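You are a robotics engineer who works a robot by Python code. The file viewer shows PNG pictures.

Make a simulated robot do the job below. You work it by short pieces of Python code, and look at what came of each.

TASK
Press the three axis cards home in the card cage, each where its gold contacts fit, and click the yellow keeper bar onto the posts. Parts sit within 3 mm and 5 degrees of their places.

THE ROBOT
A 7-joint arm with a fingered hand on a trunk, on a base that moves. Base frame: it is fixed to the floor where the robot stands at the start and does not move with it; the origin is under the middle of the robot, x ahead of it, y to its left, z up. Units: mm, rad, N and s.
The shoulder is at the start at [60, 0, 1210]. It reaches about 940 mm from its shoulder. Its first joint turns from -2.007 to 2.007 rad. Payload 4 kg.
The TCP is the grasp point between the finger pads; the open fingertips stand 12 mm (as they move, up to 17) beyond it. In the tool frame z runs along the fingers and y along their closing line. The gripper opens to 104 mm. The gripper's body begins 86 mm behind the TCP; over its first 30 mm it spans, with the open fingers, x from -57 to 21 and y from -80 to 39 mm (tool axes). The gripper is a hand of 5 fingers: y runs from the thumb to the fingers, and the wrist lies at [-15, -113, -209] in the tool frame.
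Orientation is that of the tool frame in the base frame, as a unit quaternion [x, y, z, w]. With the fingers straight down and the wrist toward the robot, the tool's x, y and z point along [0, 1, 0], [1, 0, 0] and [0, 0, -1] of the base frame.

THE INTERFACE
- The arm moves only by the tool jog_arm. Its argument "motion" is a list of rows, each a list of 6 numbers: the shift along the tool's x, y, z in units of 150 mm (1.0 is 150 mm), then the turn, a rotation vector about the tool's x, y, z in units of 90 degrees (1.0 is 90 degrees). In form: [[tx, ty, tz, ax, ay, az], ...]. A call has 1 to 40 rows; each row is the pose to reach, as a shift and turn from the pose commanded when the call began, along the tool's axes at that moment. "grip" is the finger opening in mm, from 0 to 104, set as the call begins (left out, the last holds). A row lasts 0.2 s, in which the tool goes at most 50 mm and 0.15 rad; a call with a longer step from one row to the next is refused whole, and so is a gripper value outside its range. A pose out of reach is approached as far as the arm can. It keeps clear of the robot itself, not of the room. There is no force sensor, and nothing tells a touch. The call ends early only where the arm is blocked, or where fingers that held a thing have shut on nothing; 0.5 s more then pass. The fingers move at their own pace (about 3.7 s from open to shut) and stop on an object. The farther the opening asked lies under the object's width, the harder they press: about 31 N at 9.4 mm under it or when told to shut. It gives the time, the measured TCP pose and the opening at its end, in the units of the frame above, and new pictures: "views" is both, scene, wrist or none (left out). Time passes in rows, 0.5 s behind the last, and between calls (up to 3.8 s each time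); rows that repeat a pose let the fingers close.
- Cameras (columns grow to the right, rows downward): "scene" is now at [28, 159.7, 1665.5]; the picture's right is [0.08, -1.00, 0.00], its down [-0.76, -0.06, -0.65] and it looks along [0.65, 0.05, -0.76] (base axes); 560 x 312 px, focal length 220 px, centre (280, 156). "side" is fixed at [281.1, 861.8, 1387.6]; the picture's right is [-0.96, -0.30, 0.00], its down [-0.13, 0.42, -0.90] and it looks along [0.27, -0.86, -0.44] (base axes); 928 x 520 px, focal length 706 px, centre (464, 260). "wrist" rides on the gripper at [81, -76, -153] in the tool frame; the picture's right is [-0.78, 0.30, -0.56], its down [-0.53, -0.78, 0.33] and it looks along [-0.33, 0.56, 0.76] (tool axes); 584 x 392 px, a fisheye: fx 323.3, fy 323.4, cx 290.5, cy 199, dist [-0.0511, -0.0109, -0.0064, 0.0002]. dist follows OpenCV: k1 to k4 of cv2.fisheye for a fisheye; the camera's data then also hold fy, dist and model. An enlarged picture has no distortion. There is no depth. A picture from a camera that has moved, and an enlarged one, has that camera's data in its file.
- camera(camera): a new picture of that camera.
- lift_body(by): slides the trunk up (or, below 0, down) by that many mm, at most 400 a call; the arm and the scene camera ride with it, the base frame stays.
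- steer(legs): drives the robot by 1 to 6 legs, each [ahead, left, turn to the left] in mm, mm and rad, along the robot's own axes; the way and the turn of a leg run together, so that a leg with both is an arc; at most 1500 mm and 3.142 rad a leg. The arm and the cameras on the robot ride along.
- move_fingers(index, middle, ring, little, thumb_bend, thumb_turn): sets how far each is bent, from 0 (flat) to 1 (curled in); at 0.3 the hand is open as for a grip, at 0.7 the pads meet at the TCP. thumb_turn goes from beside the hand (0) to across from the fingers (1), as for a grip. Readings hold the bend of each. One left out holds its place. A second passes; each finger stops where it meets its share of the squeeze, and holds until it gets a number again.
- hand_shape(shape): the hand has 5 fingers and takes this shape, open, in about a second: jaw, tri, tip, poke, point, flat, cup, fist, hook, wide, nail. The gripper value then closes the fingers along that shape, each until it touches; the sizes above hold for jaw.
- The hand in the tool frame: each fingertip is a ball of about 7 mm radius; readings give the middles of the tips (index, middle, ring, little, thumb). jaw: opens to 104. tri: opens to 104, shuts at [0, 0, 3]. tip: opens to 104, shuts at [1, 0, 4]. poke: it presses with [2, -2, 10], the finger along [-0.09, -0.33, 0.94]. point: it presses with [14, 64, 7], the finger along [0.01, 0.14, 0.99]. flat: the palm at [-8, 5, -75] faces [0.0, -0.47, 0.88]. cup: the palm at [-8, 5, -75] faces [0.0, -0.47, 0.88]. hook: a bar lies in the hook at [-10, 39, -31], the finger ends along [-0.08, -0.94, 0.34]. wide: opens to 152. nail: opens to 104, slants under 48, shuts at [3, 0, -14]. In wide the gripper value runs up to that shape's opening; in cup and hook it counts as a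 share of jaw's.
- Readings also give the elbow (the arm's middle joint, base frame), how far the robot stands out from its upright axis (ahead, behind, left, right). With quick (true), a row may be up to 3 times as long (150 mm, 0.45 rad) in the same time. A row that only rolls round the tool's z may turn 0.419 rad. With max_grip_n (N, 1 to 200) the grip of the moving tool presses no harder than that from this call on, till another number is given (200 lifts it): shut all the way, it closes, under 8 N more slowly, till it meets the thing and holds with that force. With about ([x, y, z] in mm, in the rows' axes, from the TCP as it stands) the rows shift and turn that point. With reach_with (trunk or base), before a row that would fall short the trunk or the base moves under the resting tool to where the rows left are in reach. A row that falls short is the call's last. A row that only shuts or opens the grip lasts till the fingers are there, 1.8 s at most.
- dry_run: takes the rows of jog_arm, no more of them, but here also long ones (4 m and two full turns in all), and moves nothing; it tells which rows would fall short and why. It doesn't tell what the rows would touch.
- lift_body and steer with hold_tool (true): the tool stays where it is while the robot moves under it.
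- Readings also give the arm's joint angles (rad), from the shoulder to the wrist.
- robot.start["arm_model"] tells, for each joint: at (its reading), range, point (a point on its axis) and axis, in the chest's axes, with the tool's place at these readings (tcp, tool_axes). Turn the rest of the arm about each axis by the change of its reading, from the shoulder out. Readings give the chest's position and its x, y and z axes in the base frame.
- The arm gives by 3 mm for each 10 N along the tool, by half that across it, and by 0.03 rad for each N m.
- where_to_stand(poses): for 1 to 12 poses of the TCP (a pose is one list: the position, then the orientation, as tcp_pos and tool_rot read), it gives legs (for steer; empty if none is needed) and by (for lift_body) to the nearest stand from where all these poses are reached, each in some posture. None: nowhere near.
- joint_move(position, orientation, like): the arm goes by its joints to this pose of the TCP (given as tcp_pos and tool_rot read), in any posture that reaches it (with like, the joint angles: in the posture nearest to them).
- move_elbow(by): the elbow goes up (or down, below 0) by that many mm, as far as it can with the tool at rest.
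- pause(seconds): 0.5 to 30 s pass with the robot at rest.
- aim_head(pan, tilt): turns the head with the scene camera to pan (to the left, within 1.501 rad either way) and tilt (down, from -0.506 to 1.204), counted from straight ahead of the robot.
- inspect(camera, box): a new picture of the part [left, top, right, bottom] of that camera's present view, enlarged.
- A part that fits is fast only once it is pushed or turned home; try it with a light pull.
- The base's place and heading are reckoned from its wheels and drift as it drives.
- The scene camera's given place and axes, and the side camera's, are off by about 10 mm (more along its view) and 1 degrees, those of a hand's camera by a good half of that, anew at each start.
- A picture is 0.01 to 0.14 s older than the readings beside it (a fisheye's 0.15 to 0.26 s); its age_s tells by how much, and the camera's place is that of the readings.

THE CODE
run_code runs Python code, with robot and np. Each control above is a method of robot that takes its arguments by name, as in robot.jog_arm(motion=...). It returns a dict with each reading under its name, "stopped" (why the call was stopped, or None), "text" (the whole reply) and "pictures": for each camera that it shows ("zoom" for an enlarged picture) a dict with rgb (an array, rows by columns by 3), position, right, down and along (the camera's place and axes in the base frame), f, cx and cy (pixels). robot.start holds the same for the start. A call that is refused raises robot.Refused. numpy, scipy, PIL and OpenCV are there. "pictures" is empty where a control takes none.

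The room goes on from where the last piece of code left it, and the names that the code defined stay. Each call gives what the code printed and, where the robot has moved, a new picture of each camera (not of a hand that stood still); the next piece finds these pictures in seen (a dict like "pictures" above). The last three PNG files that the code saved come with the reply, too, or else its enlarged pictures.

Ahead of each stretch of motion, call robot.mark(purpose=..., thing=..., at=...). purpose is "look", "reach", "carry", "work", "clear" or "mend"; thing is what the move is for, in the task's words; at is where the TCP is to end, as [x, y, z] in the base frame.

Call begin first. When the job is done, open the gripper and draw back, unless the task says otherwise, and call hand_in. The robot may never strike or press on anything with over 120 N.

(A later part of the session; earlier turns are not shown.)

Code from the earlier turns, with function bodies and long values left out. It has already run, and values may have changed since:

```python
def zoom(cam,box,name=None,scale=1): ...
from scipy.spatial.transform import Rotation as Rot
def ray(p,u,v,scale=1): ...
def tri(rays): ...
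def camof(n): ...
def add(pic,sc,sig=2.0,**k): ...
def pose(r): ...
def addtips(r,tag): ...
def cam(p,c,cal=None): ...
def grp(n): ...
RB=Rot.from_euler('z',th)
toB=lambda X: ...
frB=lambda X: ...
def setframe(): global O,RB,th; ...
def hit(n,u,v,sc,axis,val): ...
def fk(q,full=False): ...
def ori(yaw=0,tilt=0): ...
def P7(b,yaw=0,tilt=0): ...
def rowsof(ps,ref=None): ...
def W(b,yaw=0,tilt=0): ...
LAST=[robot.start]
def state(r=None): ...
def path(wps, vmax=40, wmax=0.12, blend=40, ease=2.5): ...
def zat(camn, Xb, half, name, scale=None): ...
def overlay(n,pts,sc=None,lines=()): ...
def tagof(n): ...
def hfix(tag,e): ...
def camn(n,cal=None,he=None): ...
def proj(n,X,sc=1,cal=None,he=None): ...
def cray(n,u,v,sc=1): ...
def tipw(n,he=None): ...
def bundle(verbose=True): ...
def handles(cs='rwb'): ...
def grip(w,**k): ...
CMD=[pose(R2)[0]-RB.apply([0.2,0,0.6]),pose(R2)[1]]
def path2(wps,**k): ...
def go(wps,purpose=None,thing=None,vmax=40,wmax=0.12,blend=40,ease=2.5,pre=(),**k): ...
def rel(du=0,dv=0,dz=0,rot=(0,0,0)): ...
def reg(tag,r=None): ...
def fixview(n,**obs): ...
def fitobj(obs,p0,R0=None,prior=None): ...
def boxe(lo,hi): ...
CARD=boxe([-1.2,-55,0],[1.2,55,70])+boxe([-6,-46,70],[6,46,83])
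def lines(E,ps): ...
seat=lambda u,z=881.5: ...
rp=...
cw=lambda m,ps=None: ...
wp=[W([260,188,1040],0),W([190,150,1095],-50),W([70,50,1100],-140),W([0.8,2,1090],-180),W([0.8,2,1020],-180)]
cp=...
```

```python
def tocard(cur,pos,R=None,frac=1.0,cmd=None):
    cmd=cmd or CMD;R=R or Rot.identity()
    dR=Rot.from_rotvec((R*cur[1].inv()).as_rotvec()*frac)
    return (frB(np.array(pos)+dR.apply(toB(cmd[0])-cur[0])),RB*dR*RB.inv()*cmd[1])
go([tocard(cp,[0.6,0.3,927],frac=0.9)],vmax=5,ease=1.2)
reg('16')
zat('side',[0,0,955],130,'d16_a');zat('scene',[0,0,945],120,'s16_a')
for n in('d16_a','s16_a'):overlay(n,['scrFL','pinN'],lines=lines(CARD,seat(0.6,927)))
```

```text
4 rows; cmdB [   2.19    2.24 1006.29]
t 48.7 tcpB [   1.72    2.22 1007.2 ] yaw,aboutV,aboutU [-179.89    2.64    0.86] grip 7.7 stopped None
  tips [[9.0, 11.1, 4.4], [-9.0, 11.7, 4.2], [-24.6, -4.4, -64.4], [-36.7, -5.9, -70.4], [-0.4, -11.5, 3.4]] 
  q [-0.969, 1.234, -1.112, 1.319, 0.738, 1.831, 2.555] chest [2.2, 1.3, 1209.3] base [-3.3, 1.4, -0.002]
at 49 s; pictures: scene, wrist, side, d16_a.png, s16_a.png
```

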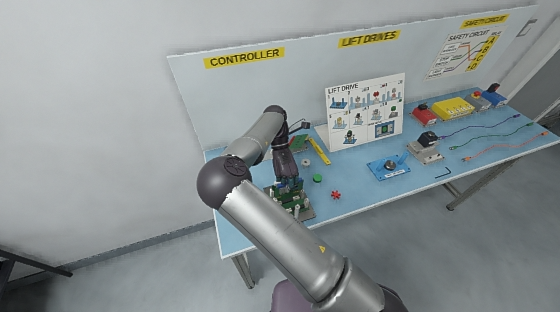

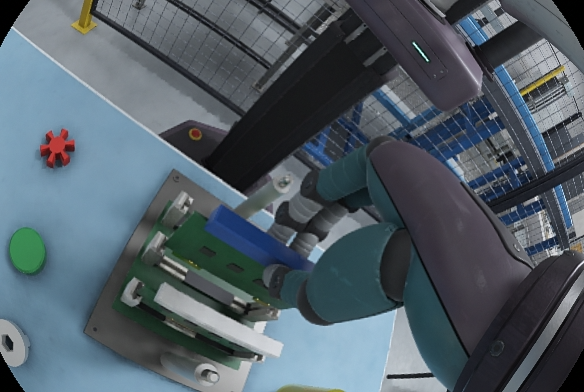

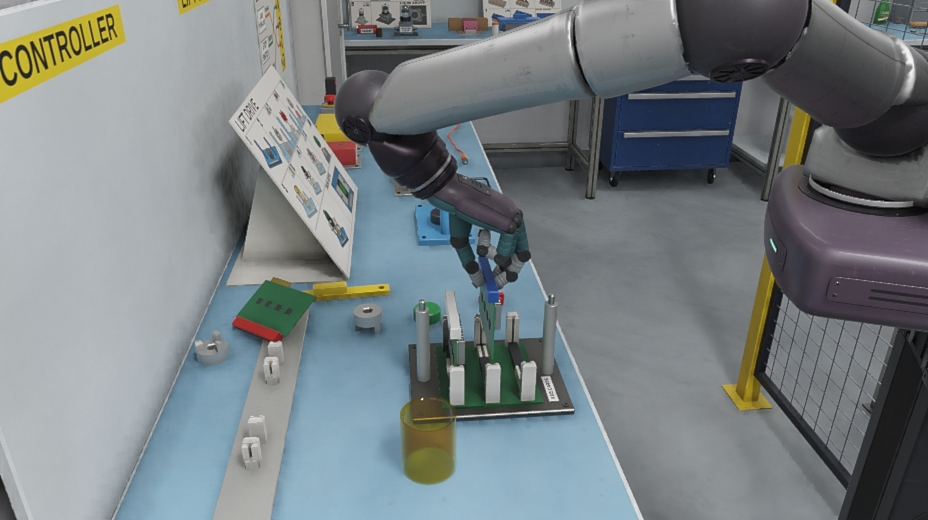

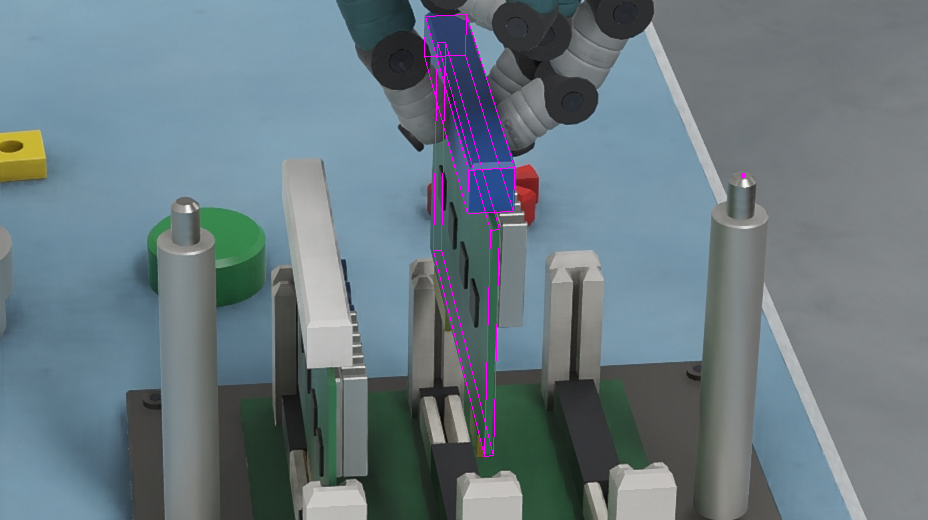

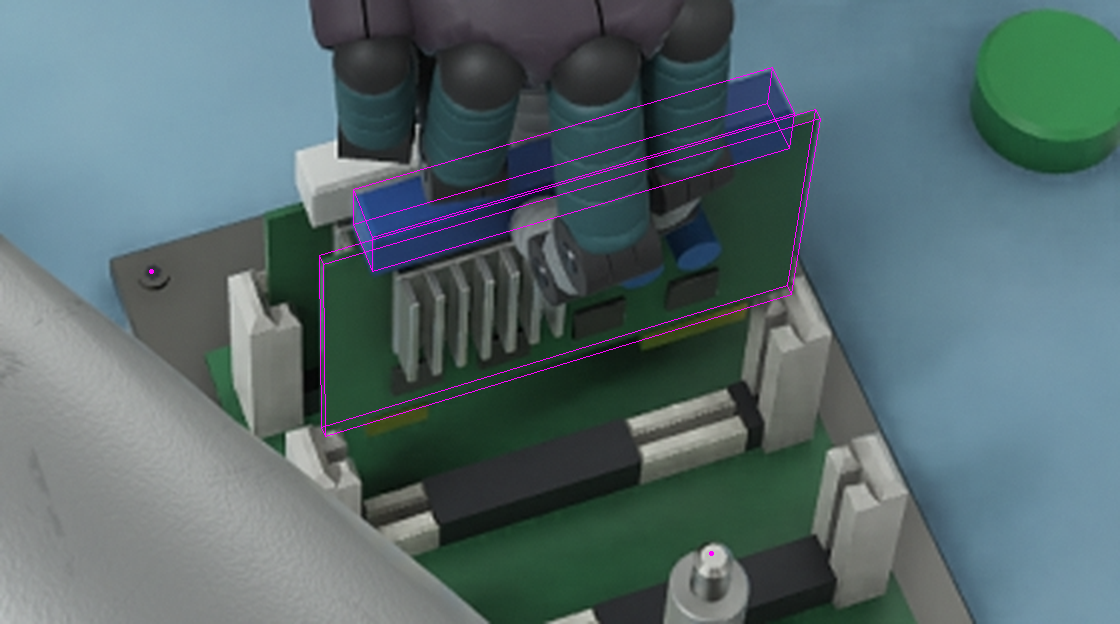

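```python
go([],pre=[rel(0,0,-z) for z in(2,5,8,11,15,20,25,30,34,37,38.5)])
reg('17')
zat('side',[0,0,940],110,'d17_a');zat('scene',[0,0,920],120,'s17_a')
overlay('d17_a',['pinN'],lines=lines(CARD,seat(0.6,888.5)))
```

```text
11 rows; cmdB [  2.19   2.24 967.79]
t 51.2 tcpB [  1.5   3.5 966.7] yaw,aboutV,aboutU [-179.99    2.92    0.68] grip 7.7 stopped None
  tips [[9.0, 11.1, 4.4], [-9.0, 11.7, 4.2], [-24.6, -4.4, -64.4], [-36.7, -5.9, -70.4], [-0.4, -11.5, 3.4]] 
  q [-0.956, 1.306, -1.082, 1.307, 0.789, 1.782, 2.562] chest [1.4, 2.0, 1210.9] base [-3.3, 1.4, -0.002]
at 51 s; pictures: scene, wrist, side, s17_a.png, d17_a.png
```

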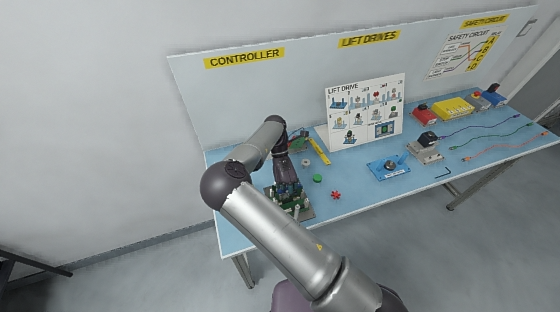

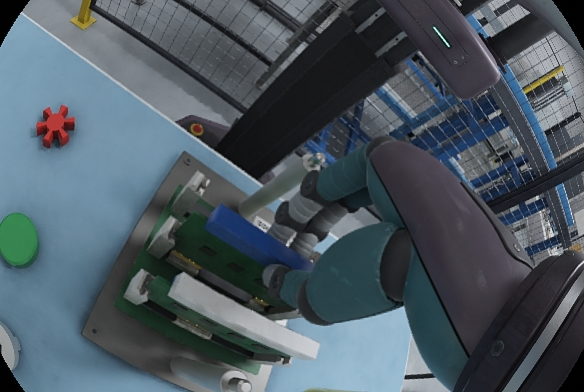

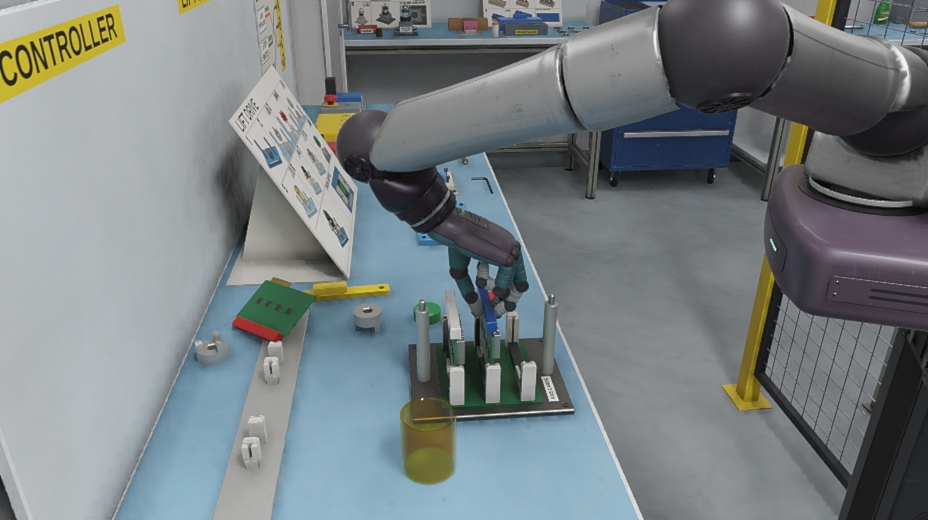

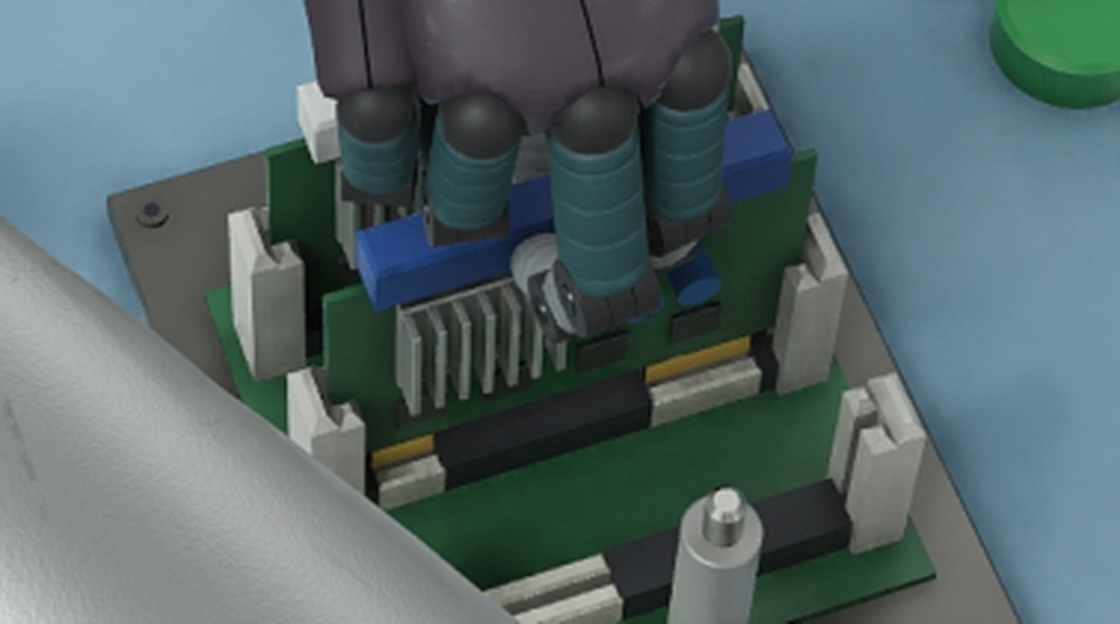

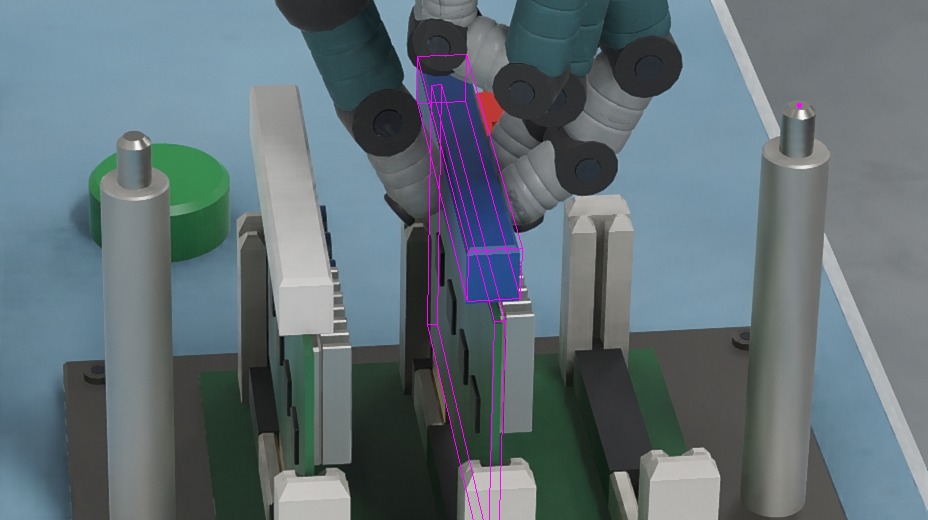

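```python
go([],'work','blue axis card',pre=[rel(0,0,-z) for z in(.5,1.5,4,7,10,12,14)],grip=0,max_grip_n=28)
reg('18')
zat('side',[0,10,950],90,'d18_a');zat('scene',[0,0,920],120,'s18_a')
overlay('d18_a',['pinN'],lines=lines(CARD,seat(0.6,882)))
```

```text
7 rows; cmdB [  2.19   2.24 953.79]
t 53.3 tcpB [  1.57   2.39 960.3 ] yaw,aboutV,aboutU [179.85   2.83   0.74] grip 6.2 stopped None
  tips [[7.6, 11.1, 3.0], [-5.9, 11.2, 3.3], [-24.6, -3.7, -64.6], [-36.7, -5.9, -70.4], [0.3, -9.7, 2.4]] 
  q [-0.948, 1.319, -1.072, 1.3, 0.796, 1.773, 2.569] chest [1.6, 3.4, 1210.4] base [-3.3, 1.4, -0.002]
at 53 s; pictures: scene, wrist, side, s18_a.png, d18_a.png
```

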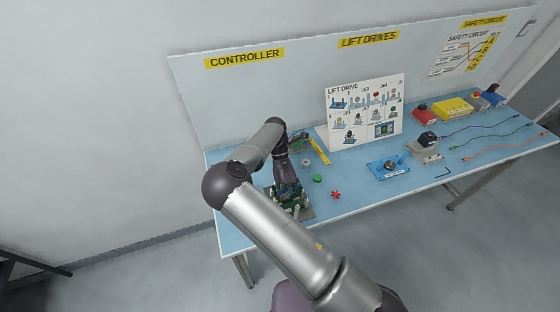

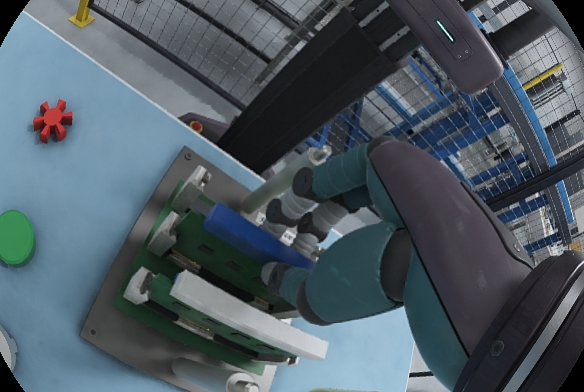

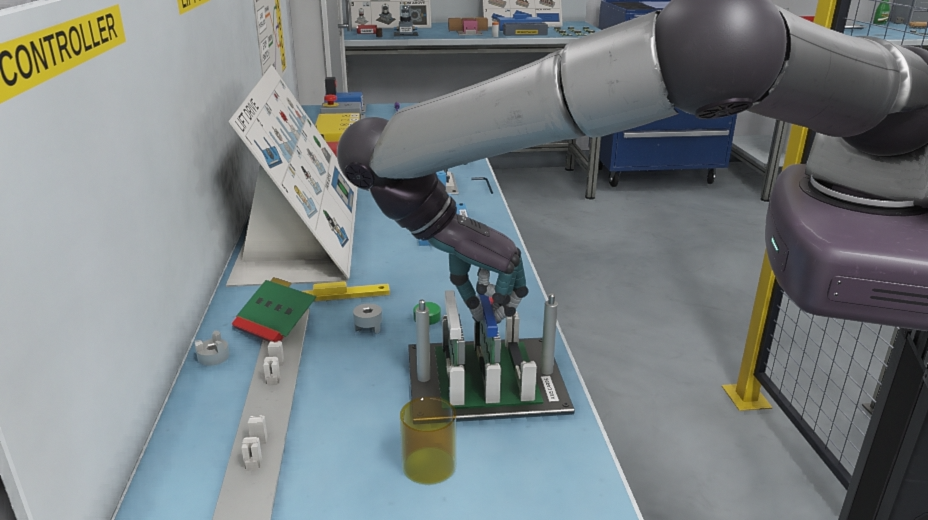

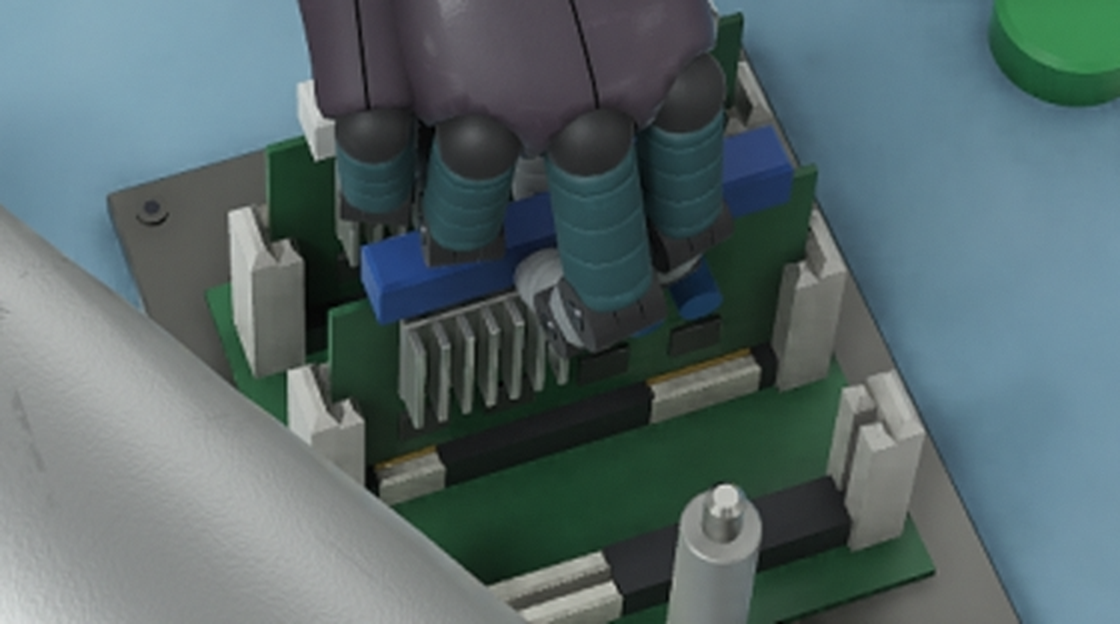

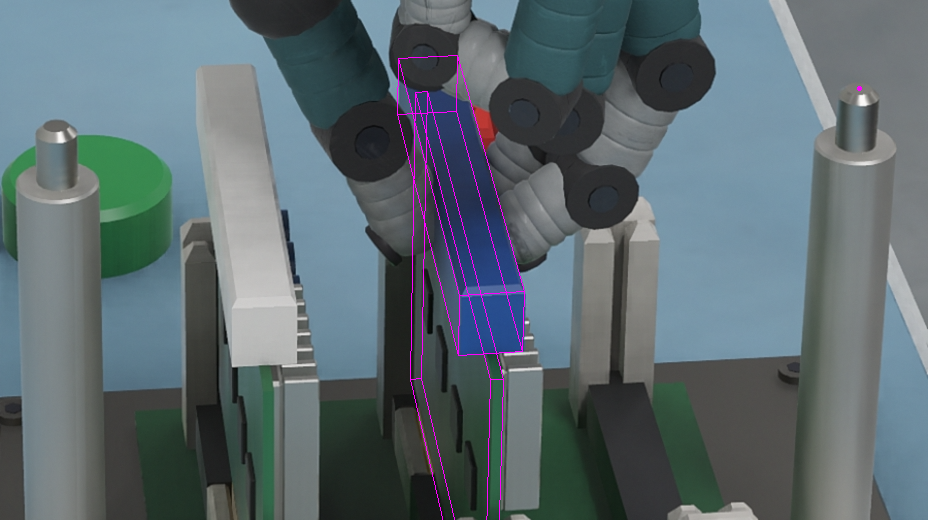

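```python
go([],pre=[rel(0,0,z) for z in(3,7,10,11.3)])
reg('19')
zat('side',[0,10,950],90,'d19_a')
overlay('d19_a',['pinN'],lines=lines(CARD,seat(0.6,882)))
```

```text
4 rows; cmdB [  2.19   2.24 965.09]
t 54.8 tcpB [  2.46   4.73 960.3 ] yaw,aboutV,aboutU [-179.99    2.86    0.99] grip 5.5 stopped None
  tips [[9.8, 10.7, 4.0], [-9.7, 11.4, 2.6], [-24.6, -3.7, -64.6], [-36.7, -5.9, -70.4], [1.3, -10.3, 3.3]] 
  q [-0.953, 1.311, -1.07, 1.311, 0.791, 1.772, 2.566] chest [1.6, 2.6, 1211.9] base [-3.4, 1.4, -0.002]
at 55 s; pictures: scene, wrist, side, d19_a.png
```

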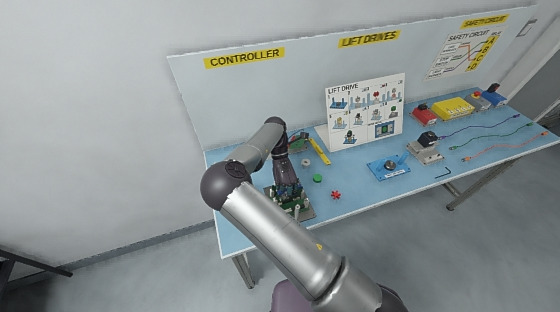

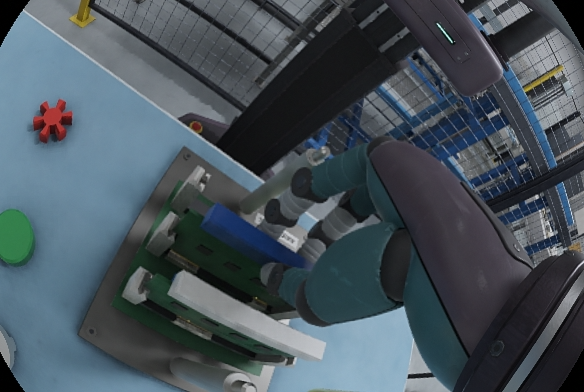

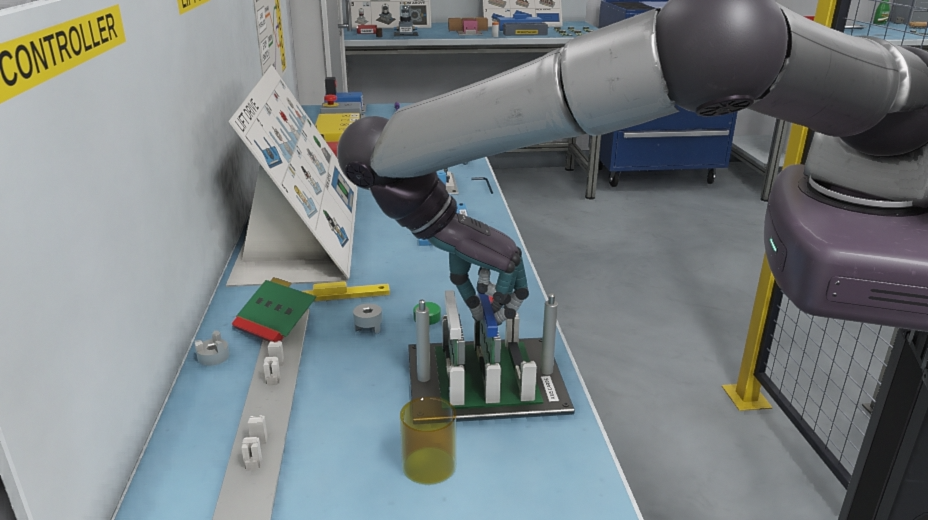

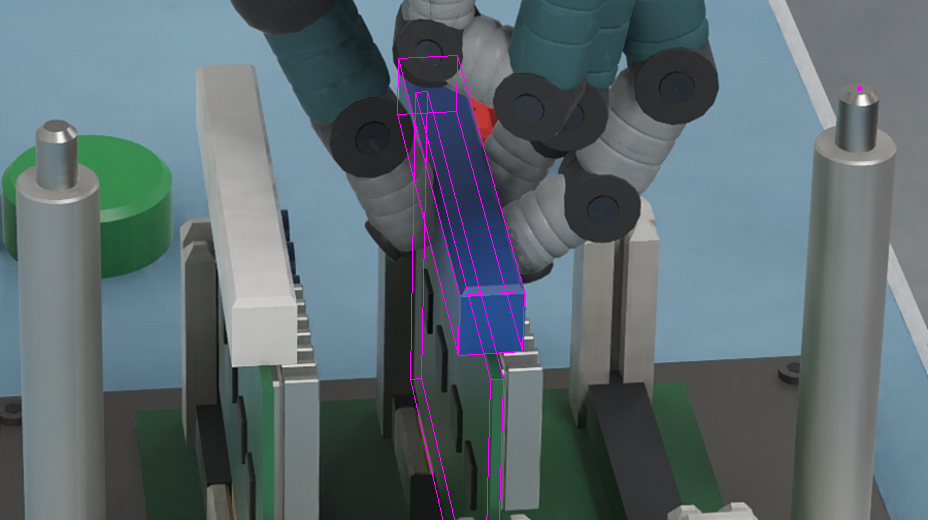

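```python
go([],'clear','blue axis card',pre=[rel(0,0,z) for z in(-3,-3,-2.5,0,10,28,48)],grip=22)
def TB(p,M): return (frB(p),RB*M)
# tool axes in the card's frame: x = card up, y = along the handle, z = into the back face
RCT=Rot.from_matrix(np.array([[0,0,1],[0,1,0],[-1,0,0]]).T)*Rot.from_euler('z',3.5,degrees=True)
def handfor(ps,off=(4.8,0,75.3)): return TB(ps[0]+ps[1].apply(off),ps[1]*RCT)
def turned(ps,ang,piv,lift=0):
    a=ps[1].apply([0,1,0]);a[2]*=max(0,1-0*ang);d=Rot.from_rotvec(a/np.linalg.norm(a)*np.radians(ang));c=cw(piv,ps)
    return (c+d.apply(ps[0]-c)+[0,0,lift],d*ps[1])
print(turned(rp,118,[0,0,10])[1].as_matrix().T)
Rrack=Rot.from_euler('z',-180,degrees=True)
chain=[W([60,-30,1040],-150),W([180,-70,1020],-90),handfor(rp,(60,0,75.3)),handfor(rp)]+[handfor(turned(rp,a,[0,0,10],l)) for a,l in((20,2),(40,5),(60,10),(80,30),(100,60))]
chain+=[handfor((np.array([260,-100,1000]),Rot.from_euler('z',-160,degrees=True))),handfor((np.array([265,50,1000]),Rrack)),handfor((np.array([269,190,1000]),Rrack)),handfor((np.array([269,190,930]),Rrack)),handfor((np.array([269,190,872]),Rrack)),handfor((np.array([230,190,900]),Rrack))]
for P,R in chain: print(toB(P),'wrist',toB(P+R.apply([-15,-113,-209])),'cam',toB(P+R.apply([81,-76,-153])))
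print(robot.dry_run(motion=rowsof(chain))['text'])
```

```text
7 rows; cmdB [   2.19    2.24 1013.09]
t 56.8 tcpB [   3.62    4.13 1013.5 ] yaw,aboutV,aboutU [-179.89    2.89    0.83] grip 22.5 stopped None
  tips [[9.2, 18.1, 4.0], [-9.5, 18.4, 3.1], [-25.0, -7.1, -55.4], [-36.7, -8.6, -61.8], [0.3, -19.1, 2.8]] 
  q [-0.974, 1.232, -1.126, 1.316, 0.74, 1.847, 2.552] chest [1.4, 2.4, 1211.9] base [-3.3, 1.4, -0.002]
[[-0.68 -0.73  0.01]
 [ 0.73 -0.68 -0.09]
 [ 0.07 -0.05  1.  ]]
[  60.  -30. 1040.] wrist [ 150.36   39.49 1249.  ] cam [ 166.32  -62.15 1193.  ]
[ 180.  -70. 1020.] wrist [ 165.   43. 1229.] cam [ 261.    6. 1173.]
[ 323.71 -111.86  924.94] wrist [ 315.51   22.02 1121.62] cam [ 378.8    39.1  1024.55]
[ 302.77 -128.25  876.57] wrist [ 294.57    5.64 1073.25] cam [357.87  22.71 976.17]
[ 307.95 -125.45  900.53] wrist [ 253.44  -43.76 1117.4 ] cam [ 337.86   -7.12 1044.92]
[ 307.79 -128.44  926.07] wrist [ 203.56  -99.48 1138.14] cam [ 302.67  -51.2  1098.56]
[ 302.32 -136.87  951.47] wrist [ 150.94 -154.82 1134.32] cam [ 256.56 -104.22 1131.99]
[ 292.19 -149.71  987.27] wrist [ 101.92 -203.08 1120.02] cam [ 205.07 -159.79 1154.76]
[ 278.63 -165.42 1026.56] wrist [  62.43 -238.46 1094.37] cam [ 154.43 -211.19 1161.56]
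[ 255.49 -101.64 1075.3 ] wrist [  20.2   -66.28 1067.23] cam [  87.46  -87.33 1160.79]
[ 260.2   50.  1075.3] wrist [  51.2   163.7  1067.23] cam [ 107.2   120.91 1160.79]
[ 264.2  190.  1075.3] wrist [  55.2   303.7  1067.23] cam [ 111.2   260.91 1160.79]
[ 264.2  190.  1005.3] wrist [ 55.2  303.7  997.23] cam [ 111.2   260.91 1090.79]
[264.2 190.  947.3] wrist [ 55.2  303.7  939.23] cam [ 111.2   260.91 1032.79]
[225.2 190.  975.3] wrist [ 16.2  303.7  967.23] cam [  72.2   260.91 1060.79]
would fall short: row 3, 4, 5 (row 3: joint 4 at its end (1 is at the shoulder); short by 60.0 mm and 0.332 rad; another posture of the arm reaches the last pose; with reach_with the robot looks for a place from which the rows are in reach)
fingertips at the last pose, as now bent (base frame): [[608.0, 396.0, 983.0], [608.0, 397.0, 965.0], [544.0, 398.0, 950.0], [536.0, 398.0, 940.0], [593.0, 430.0, 976.0]]
at 57 s; pictures: scene, wrist, side
```

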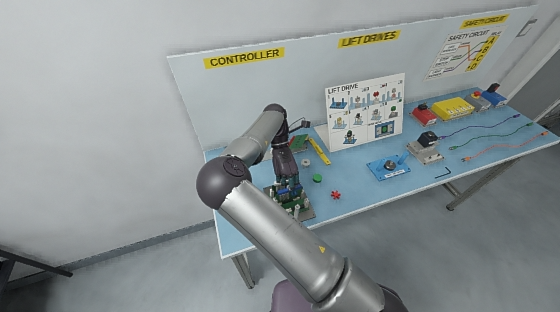

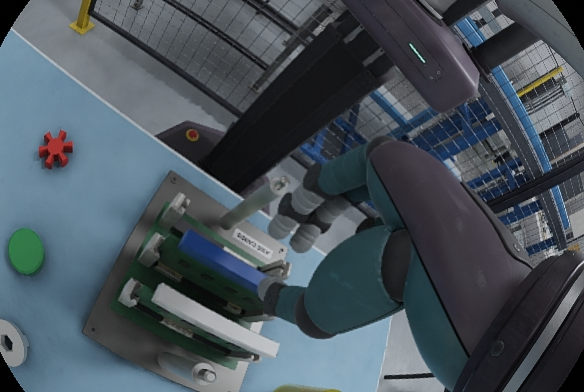

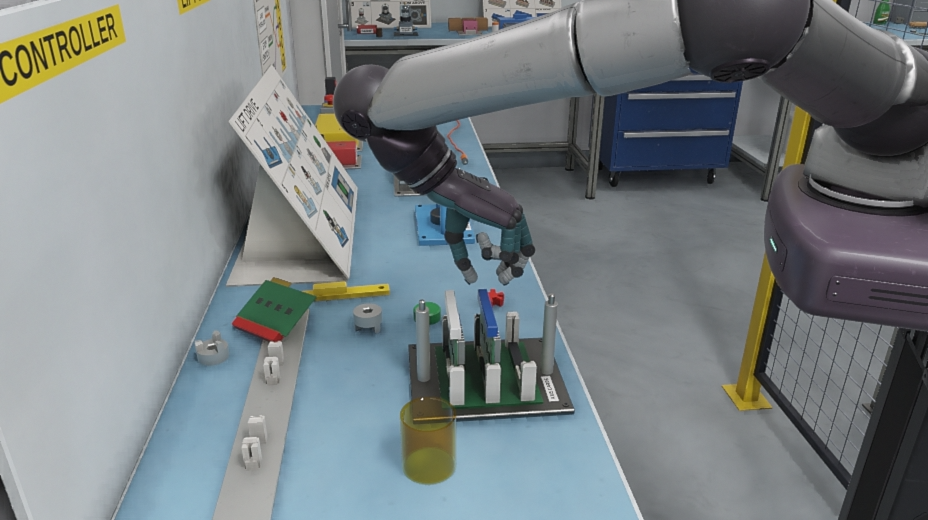

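```python
print('wall',hit('s_red',600,48,2,2,858.5),hit('d12_r',60,180,1,2,858.5),hit('w1_a',1000,375,2,2,858.5))
robot.mark(purpose='mend',thing='red axis card',at=[float(x) for x in handfor(rp)[0]])
before=LAST[0]
r=robot.steer(legs=[[80,0,0]]);LAST[0]=r;state();CMD[:]=pose(r)
reg('20')
zat('wrist',[30,0,920],120,'w20_a');zat('scene',[150,-120,880],300,'s20_a');zat('side',toB(r['tcp_pos']),70,'d20_a')
overlay('w20_a',['scrFL','scrFR','scrNR','scrNL','pinN','pinF']);overlay('s20_a',['scrFL','scrFR','scrNR','scrNL','pinN','pinF','holeN','holeF','rscrN']);overlay('d20_a',['T20','I20','M20'])
```

```text
wall [ 391.08 -179.77  858.5 ] [ 390.97 -247.5   858.5 ] [ 393.27 -201.24  858.5 ]
t 58.3 tcpB [  76.49  -30.99 1013.3 ] yaw,aboutV,aboutU [-179.99    2.89    0.83] grip 22.5 stopped None
  tips [[9.2, 18.1, 4.0], [-9.5, 18.4, 3.1], [-25.0, -7.1, -55.4], [-36.7, -8.6, -61.8], [0.3, -19.1, 2.8]] 
  q [-0.972, 1.232, -1.126, 1.314, 0.738, 1.848, 2.552] chest [84.8, 1.6, 1210.2] base [83.8, 4.9, 0.003]
at 58 s; pictures: scene, wrist, side, w20_a.png, s20_a.png, d20_a.png
```

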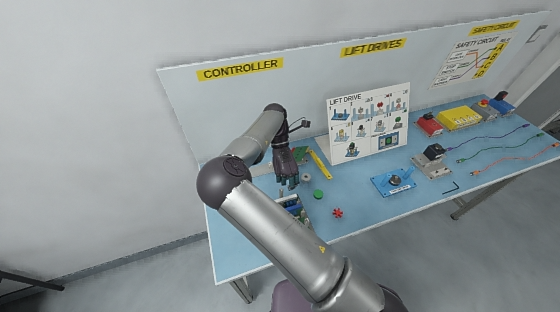

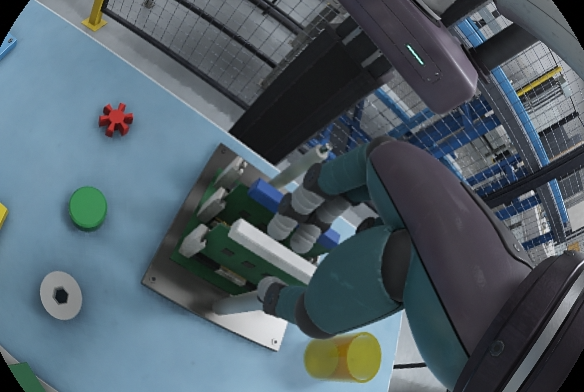

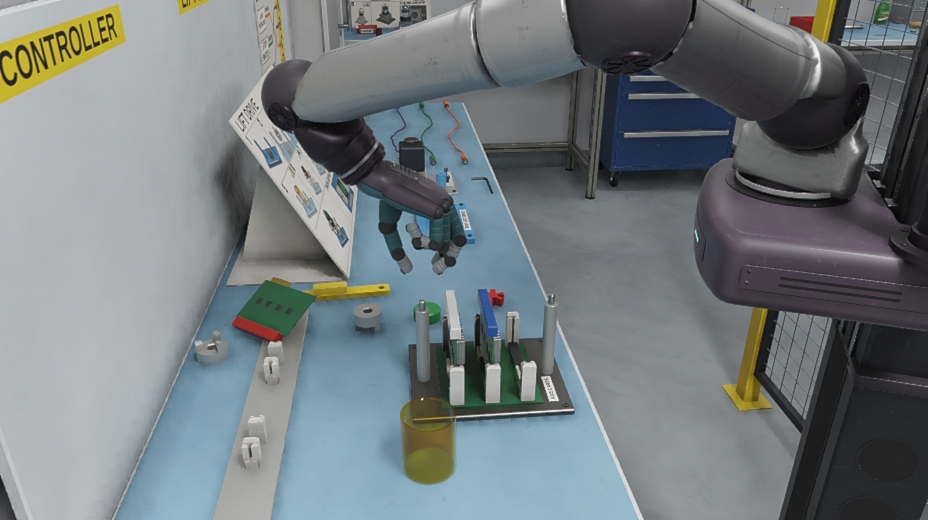

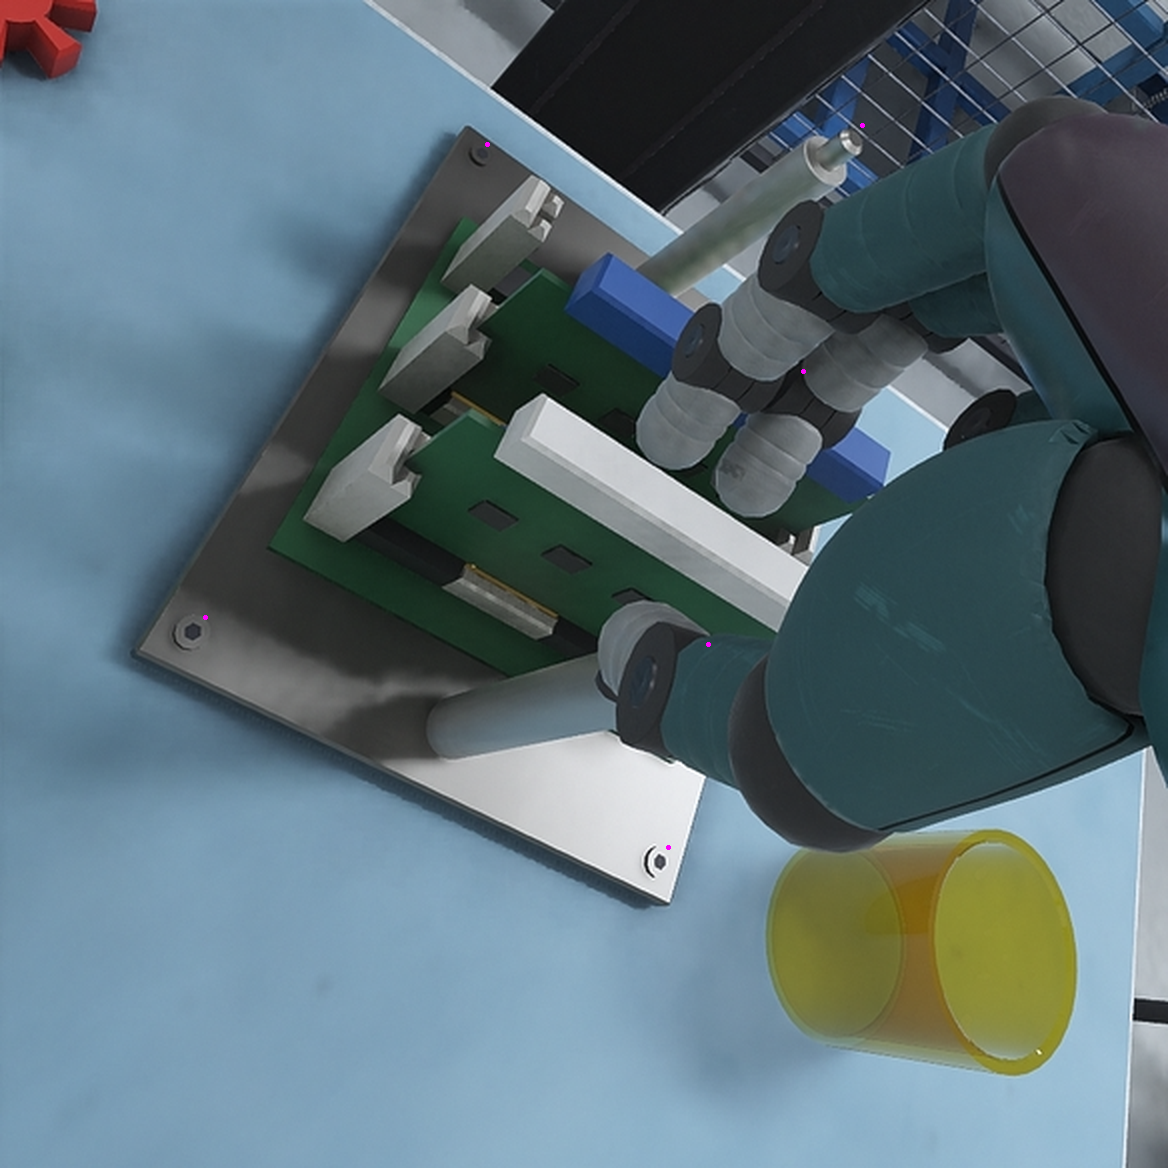

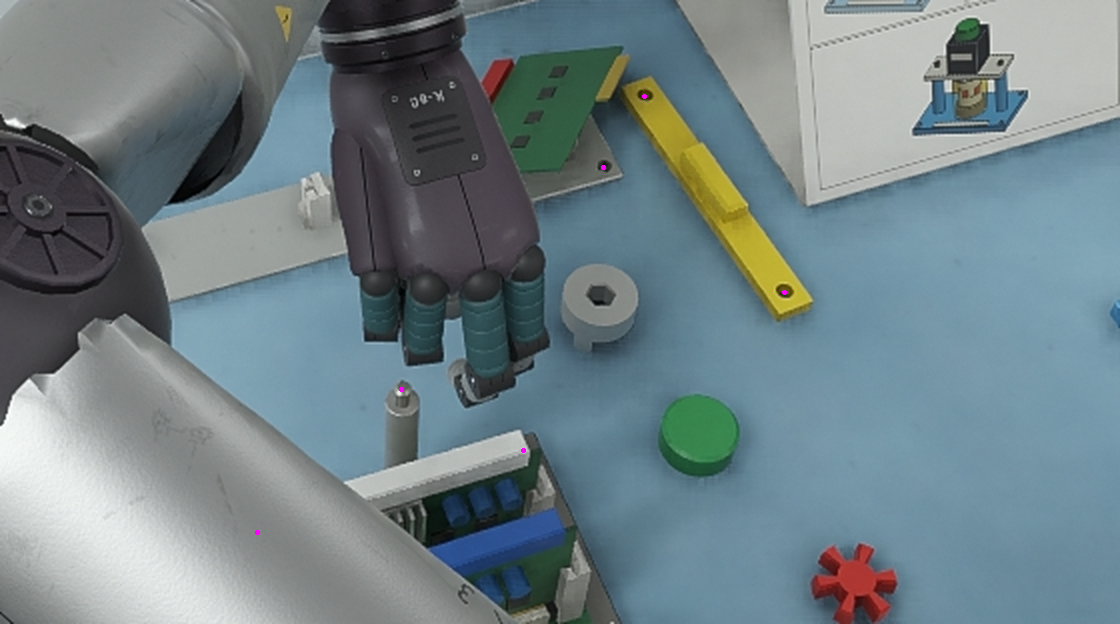

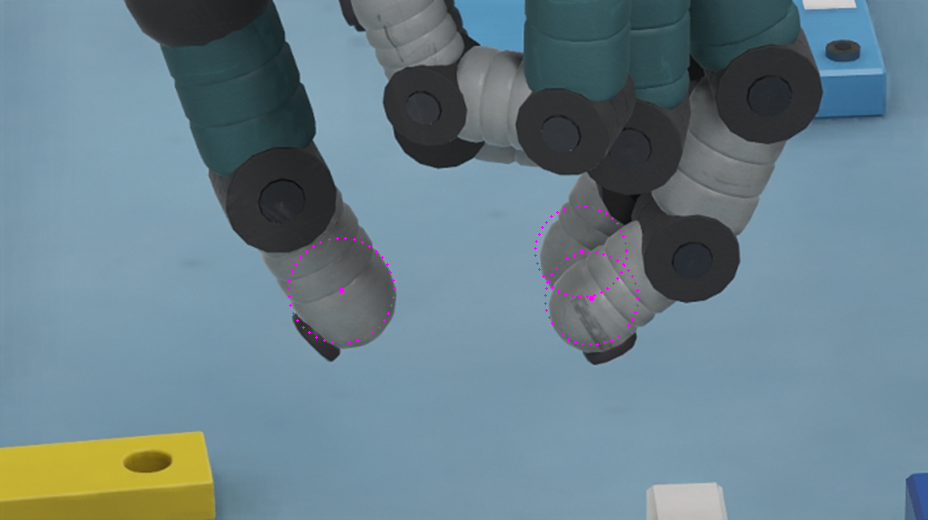

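```python
LAST[0]=robot.hand_shape(shape='tip');state()
t=np.array(LAST[0]['fingertips']);d=t[0]-t[4];sk=np.degrees(np.arctan2(d[0],d[1]));mid=(t[0]+t[4])/2;print(sk,mid)
RCT=Rot.from_matrix(np.array([[0,0,1],[0,1,0],[-1,0,0]]).T)*Rot.from_euler('z',sk,degrees=True)
print('tip line in card frame',RCT.apply(d))
def handfor(ps,off=(1.5,0,78.5)): return TB(ps[0]+ps[1].apply(np.array(off)-RCT.apply(mid)),ps[1]*RCT)
G=handfor(rp);pre=(G[0]+RB.apply([-3,0,36]),G[1])
wp=[W([130,-55,1015],-125),W([235,-100,975],-68),pre]
ps=path2(wp,vmax=35,wmax=0.13,blend=50)
print(len(ps),'max cam u',max(toB(P+R.apply([81,-76,-153]))[0] for P,R in ps),'max wrist u',max(toB(P+R.apply([-15,-113,-209]))[0] for P,R in ps))
tx=robot.dry_run(motion=rowsof(ps+[G]))['text'];print(tx)
if tx.startswith('every'):
    go(wp,vmax=35,wmax=0.13,blend=50);reg('21')
    zat('side',[300,-128,895],110,'d21_a');zat('wrist',[300,-128,885],95,'w21_a');zat('scene',[300,-128,890],140,'s21_a')
    for n in('d21_a','w21_a','s21_a'):overlay(n,['T21','I21','rscrN'],lines=lines(CARD,rp))
```

```text
t 59.2 tcpB [  76.24  -30.56 1013.6 ] yaw,aboutV,aboutU [-179.99    2.89    0.83] grip 93.0 stopped None
  tips [[0.4, 57.3, 3.3], [-9.6, -2.4, -45.0], [-25.0, -7.1, -55.4], [-36.7, -8.6, -61.8], [-0.2, -59.3, 2.0]] 
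  q [-0.974, 1.23, -1.126, 1.316, 0.738, 1.848, 2.55] chest [84.5, 1.6, 1210.3] base [84.0, 4.9, 0.003]
0.2948298823585916 [ 0.1  -1.    2.65]
tip line in card frame [ -1.3 116.6   0. ]
23 max cam u 351.3730962830987 max wrist u 290.65944440949943
every row is in reach
fingertips at the last pose, as now bent (base frame): [[849.0, 132.0, 868.0], [800.0, 166.0, 920.0], [795.0, 157.0, 936.0], [792.0, 152.0, 947.0], [740.0, 172.0, 878.0]]
23 rows; cmdB [ 302.02 -127.04  910.45]
t 64.8 tcpB [ 302.46 -125.15  910.1 ] yaw,aboutV,aboutU [-38.31  22.2  -18.9 ] grip 92.3 stopped None
  tips [[-0.1, 58.3, 2.5], [-8.5, -4.4, -46.9], [-25.0, -7.1, -55.4], [-36.7, -8.6, -61.8], [-0.2, -59.3, 2.0]] 
  q [-0.7, 1.464, -0.82, 0.756, 0.11, 0.96, 0.703] chest [84.7, 1.2, 1211.3] base [84.0, 4.9, 0.003]
at 67 s; pictures: scene, wrist, side, d21_a.png, w21_a.png, s21_a.png
```

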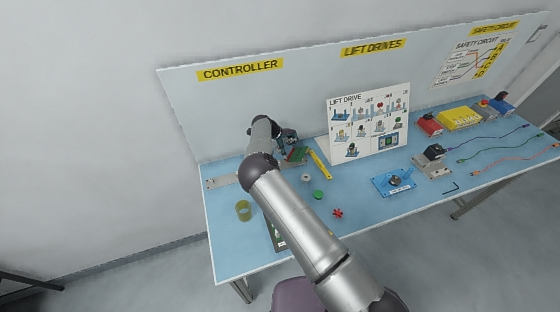

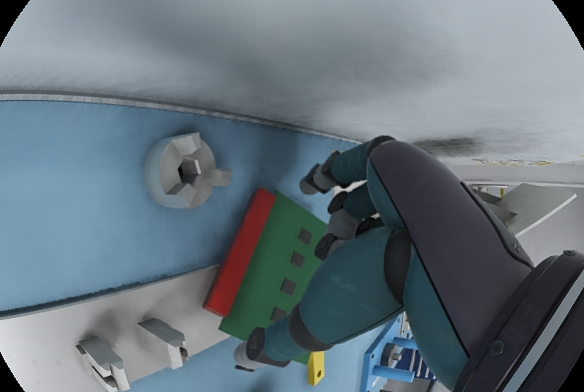

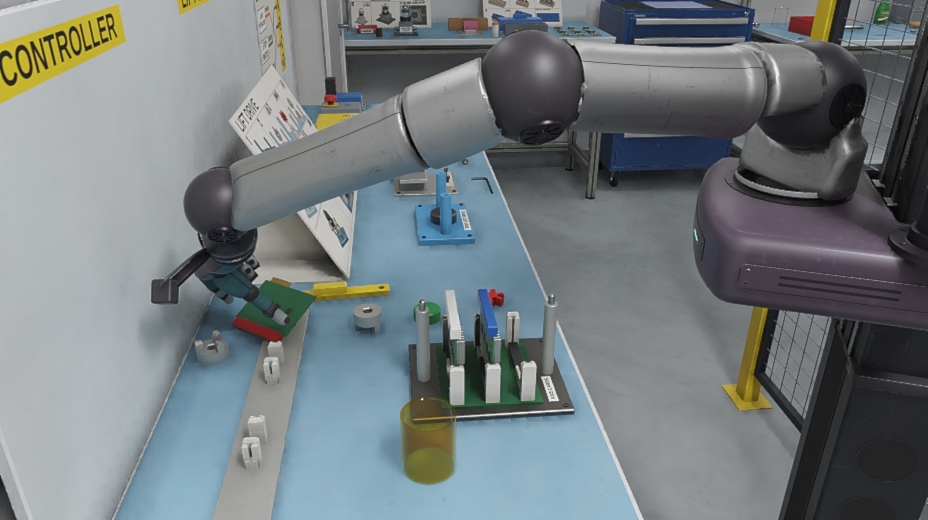

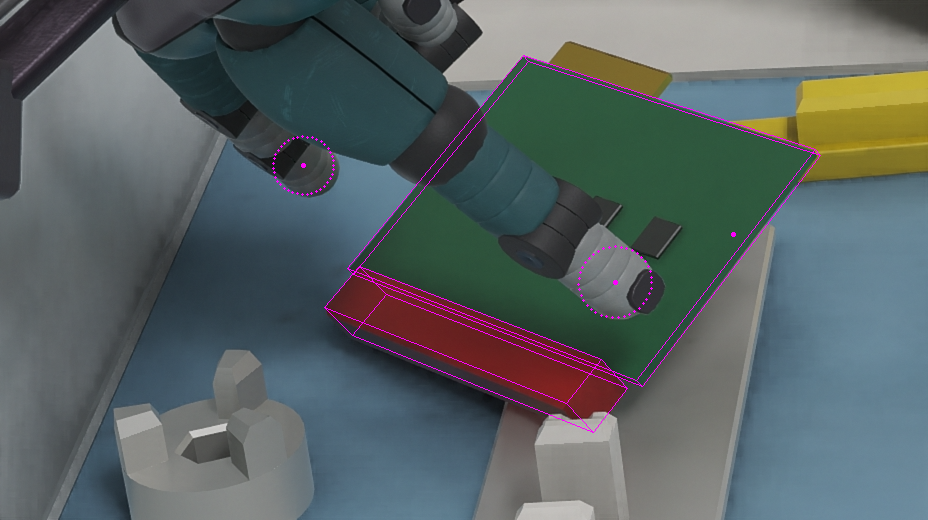

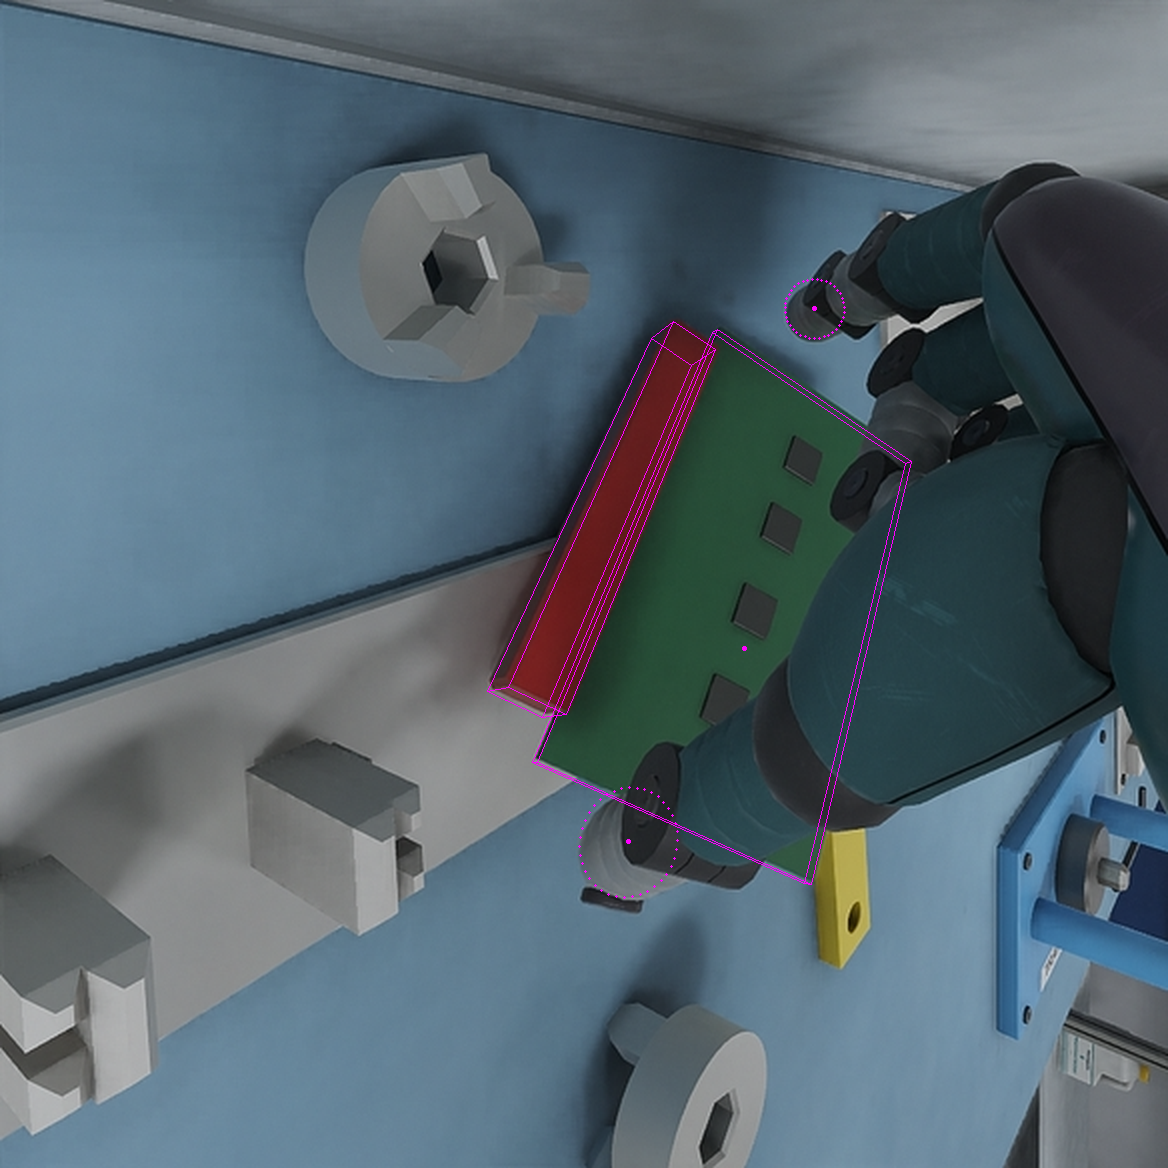

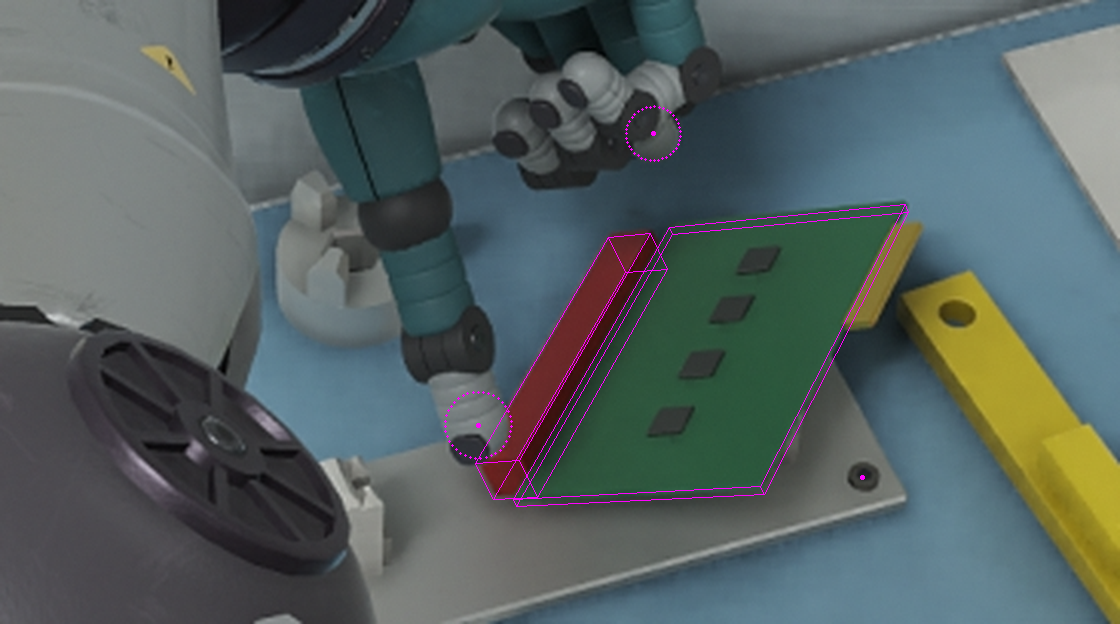

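```python
G=handfor(rp);G=(G[0]+RB.apply([0,-1.2,0]),G[1])
go([(G[0]+RB.apply([1,1,10]),G[1]),G],vmax=9,blend=5,ease=1.5,grip=104);reg('22')
inc=lambda k,ps:ps[1].inv().apply(toB(tipw(k))-ps[0])
print(inc('T22',rp),inc('I22',rp))
zat('side',[300,-128,880],90,'d22_a');zat('wrist',[300,-128,872],70,'w22_a');zat('scene',[300,-128,880],130,'s22_a')
for n in('d22_a','w22_a','s22_a'):overlay(n,['T22','I22','rscrN'],lines=lines(CARD,rp))
```

```text
6 rows; cmdB [ 305.02 -128.24  874.45]
t 70.2 tcpB [ 307.29 -127.09  875.9 ] yaw,aboutV,aboutU [-38.32  22.23 -18.79] grip 92.3 stopped None
  tips [[-0.1, 58.3, 2.5], [-8.5, -4.4, -46.9], [-25.0, -7.1, -55.4], [-36.7, -8.6, -61.8], [-0.2, -59.3, 2.0]] 
  q [-0.667, 1.545, -0.813, 0.672, 0.108, 0.96, 0.74] chest [84.8, 1.2, 1211.3] base [84.0, 4.9, 0.003]
[  4.19 -56.74  79.09] [ 3.86 60.86 78.56]
at 72 s; pictures: scene, wrist, side, d22_a.png, w22_a.png, s22_a.png
```

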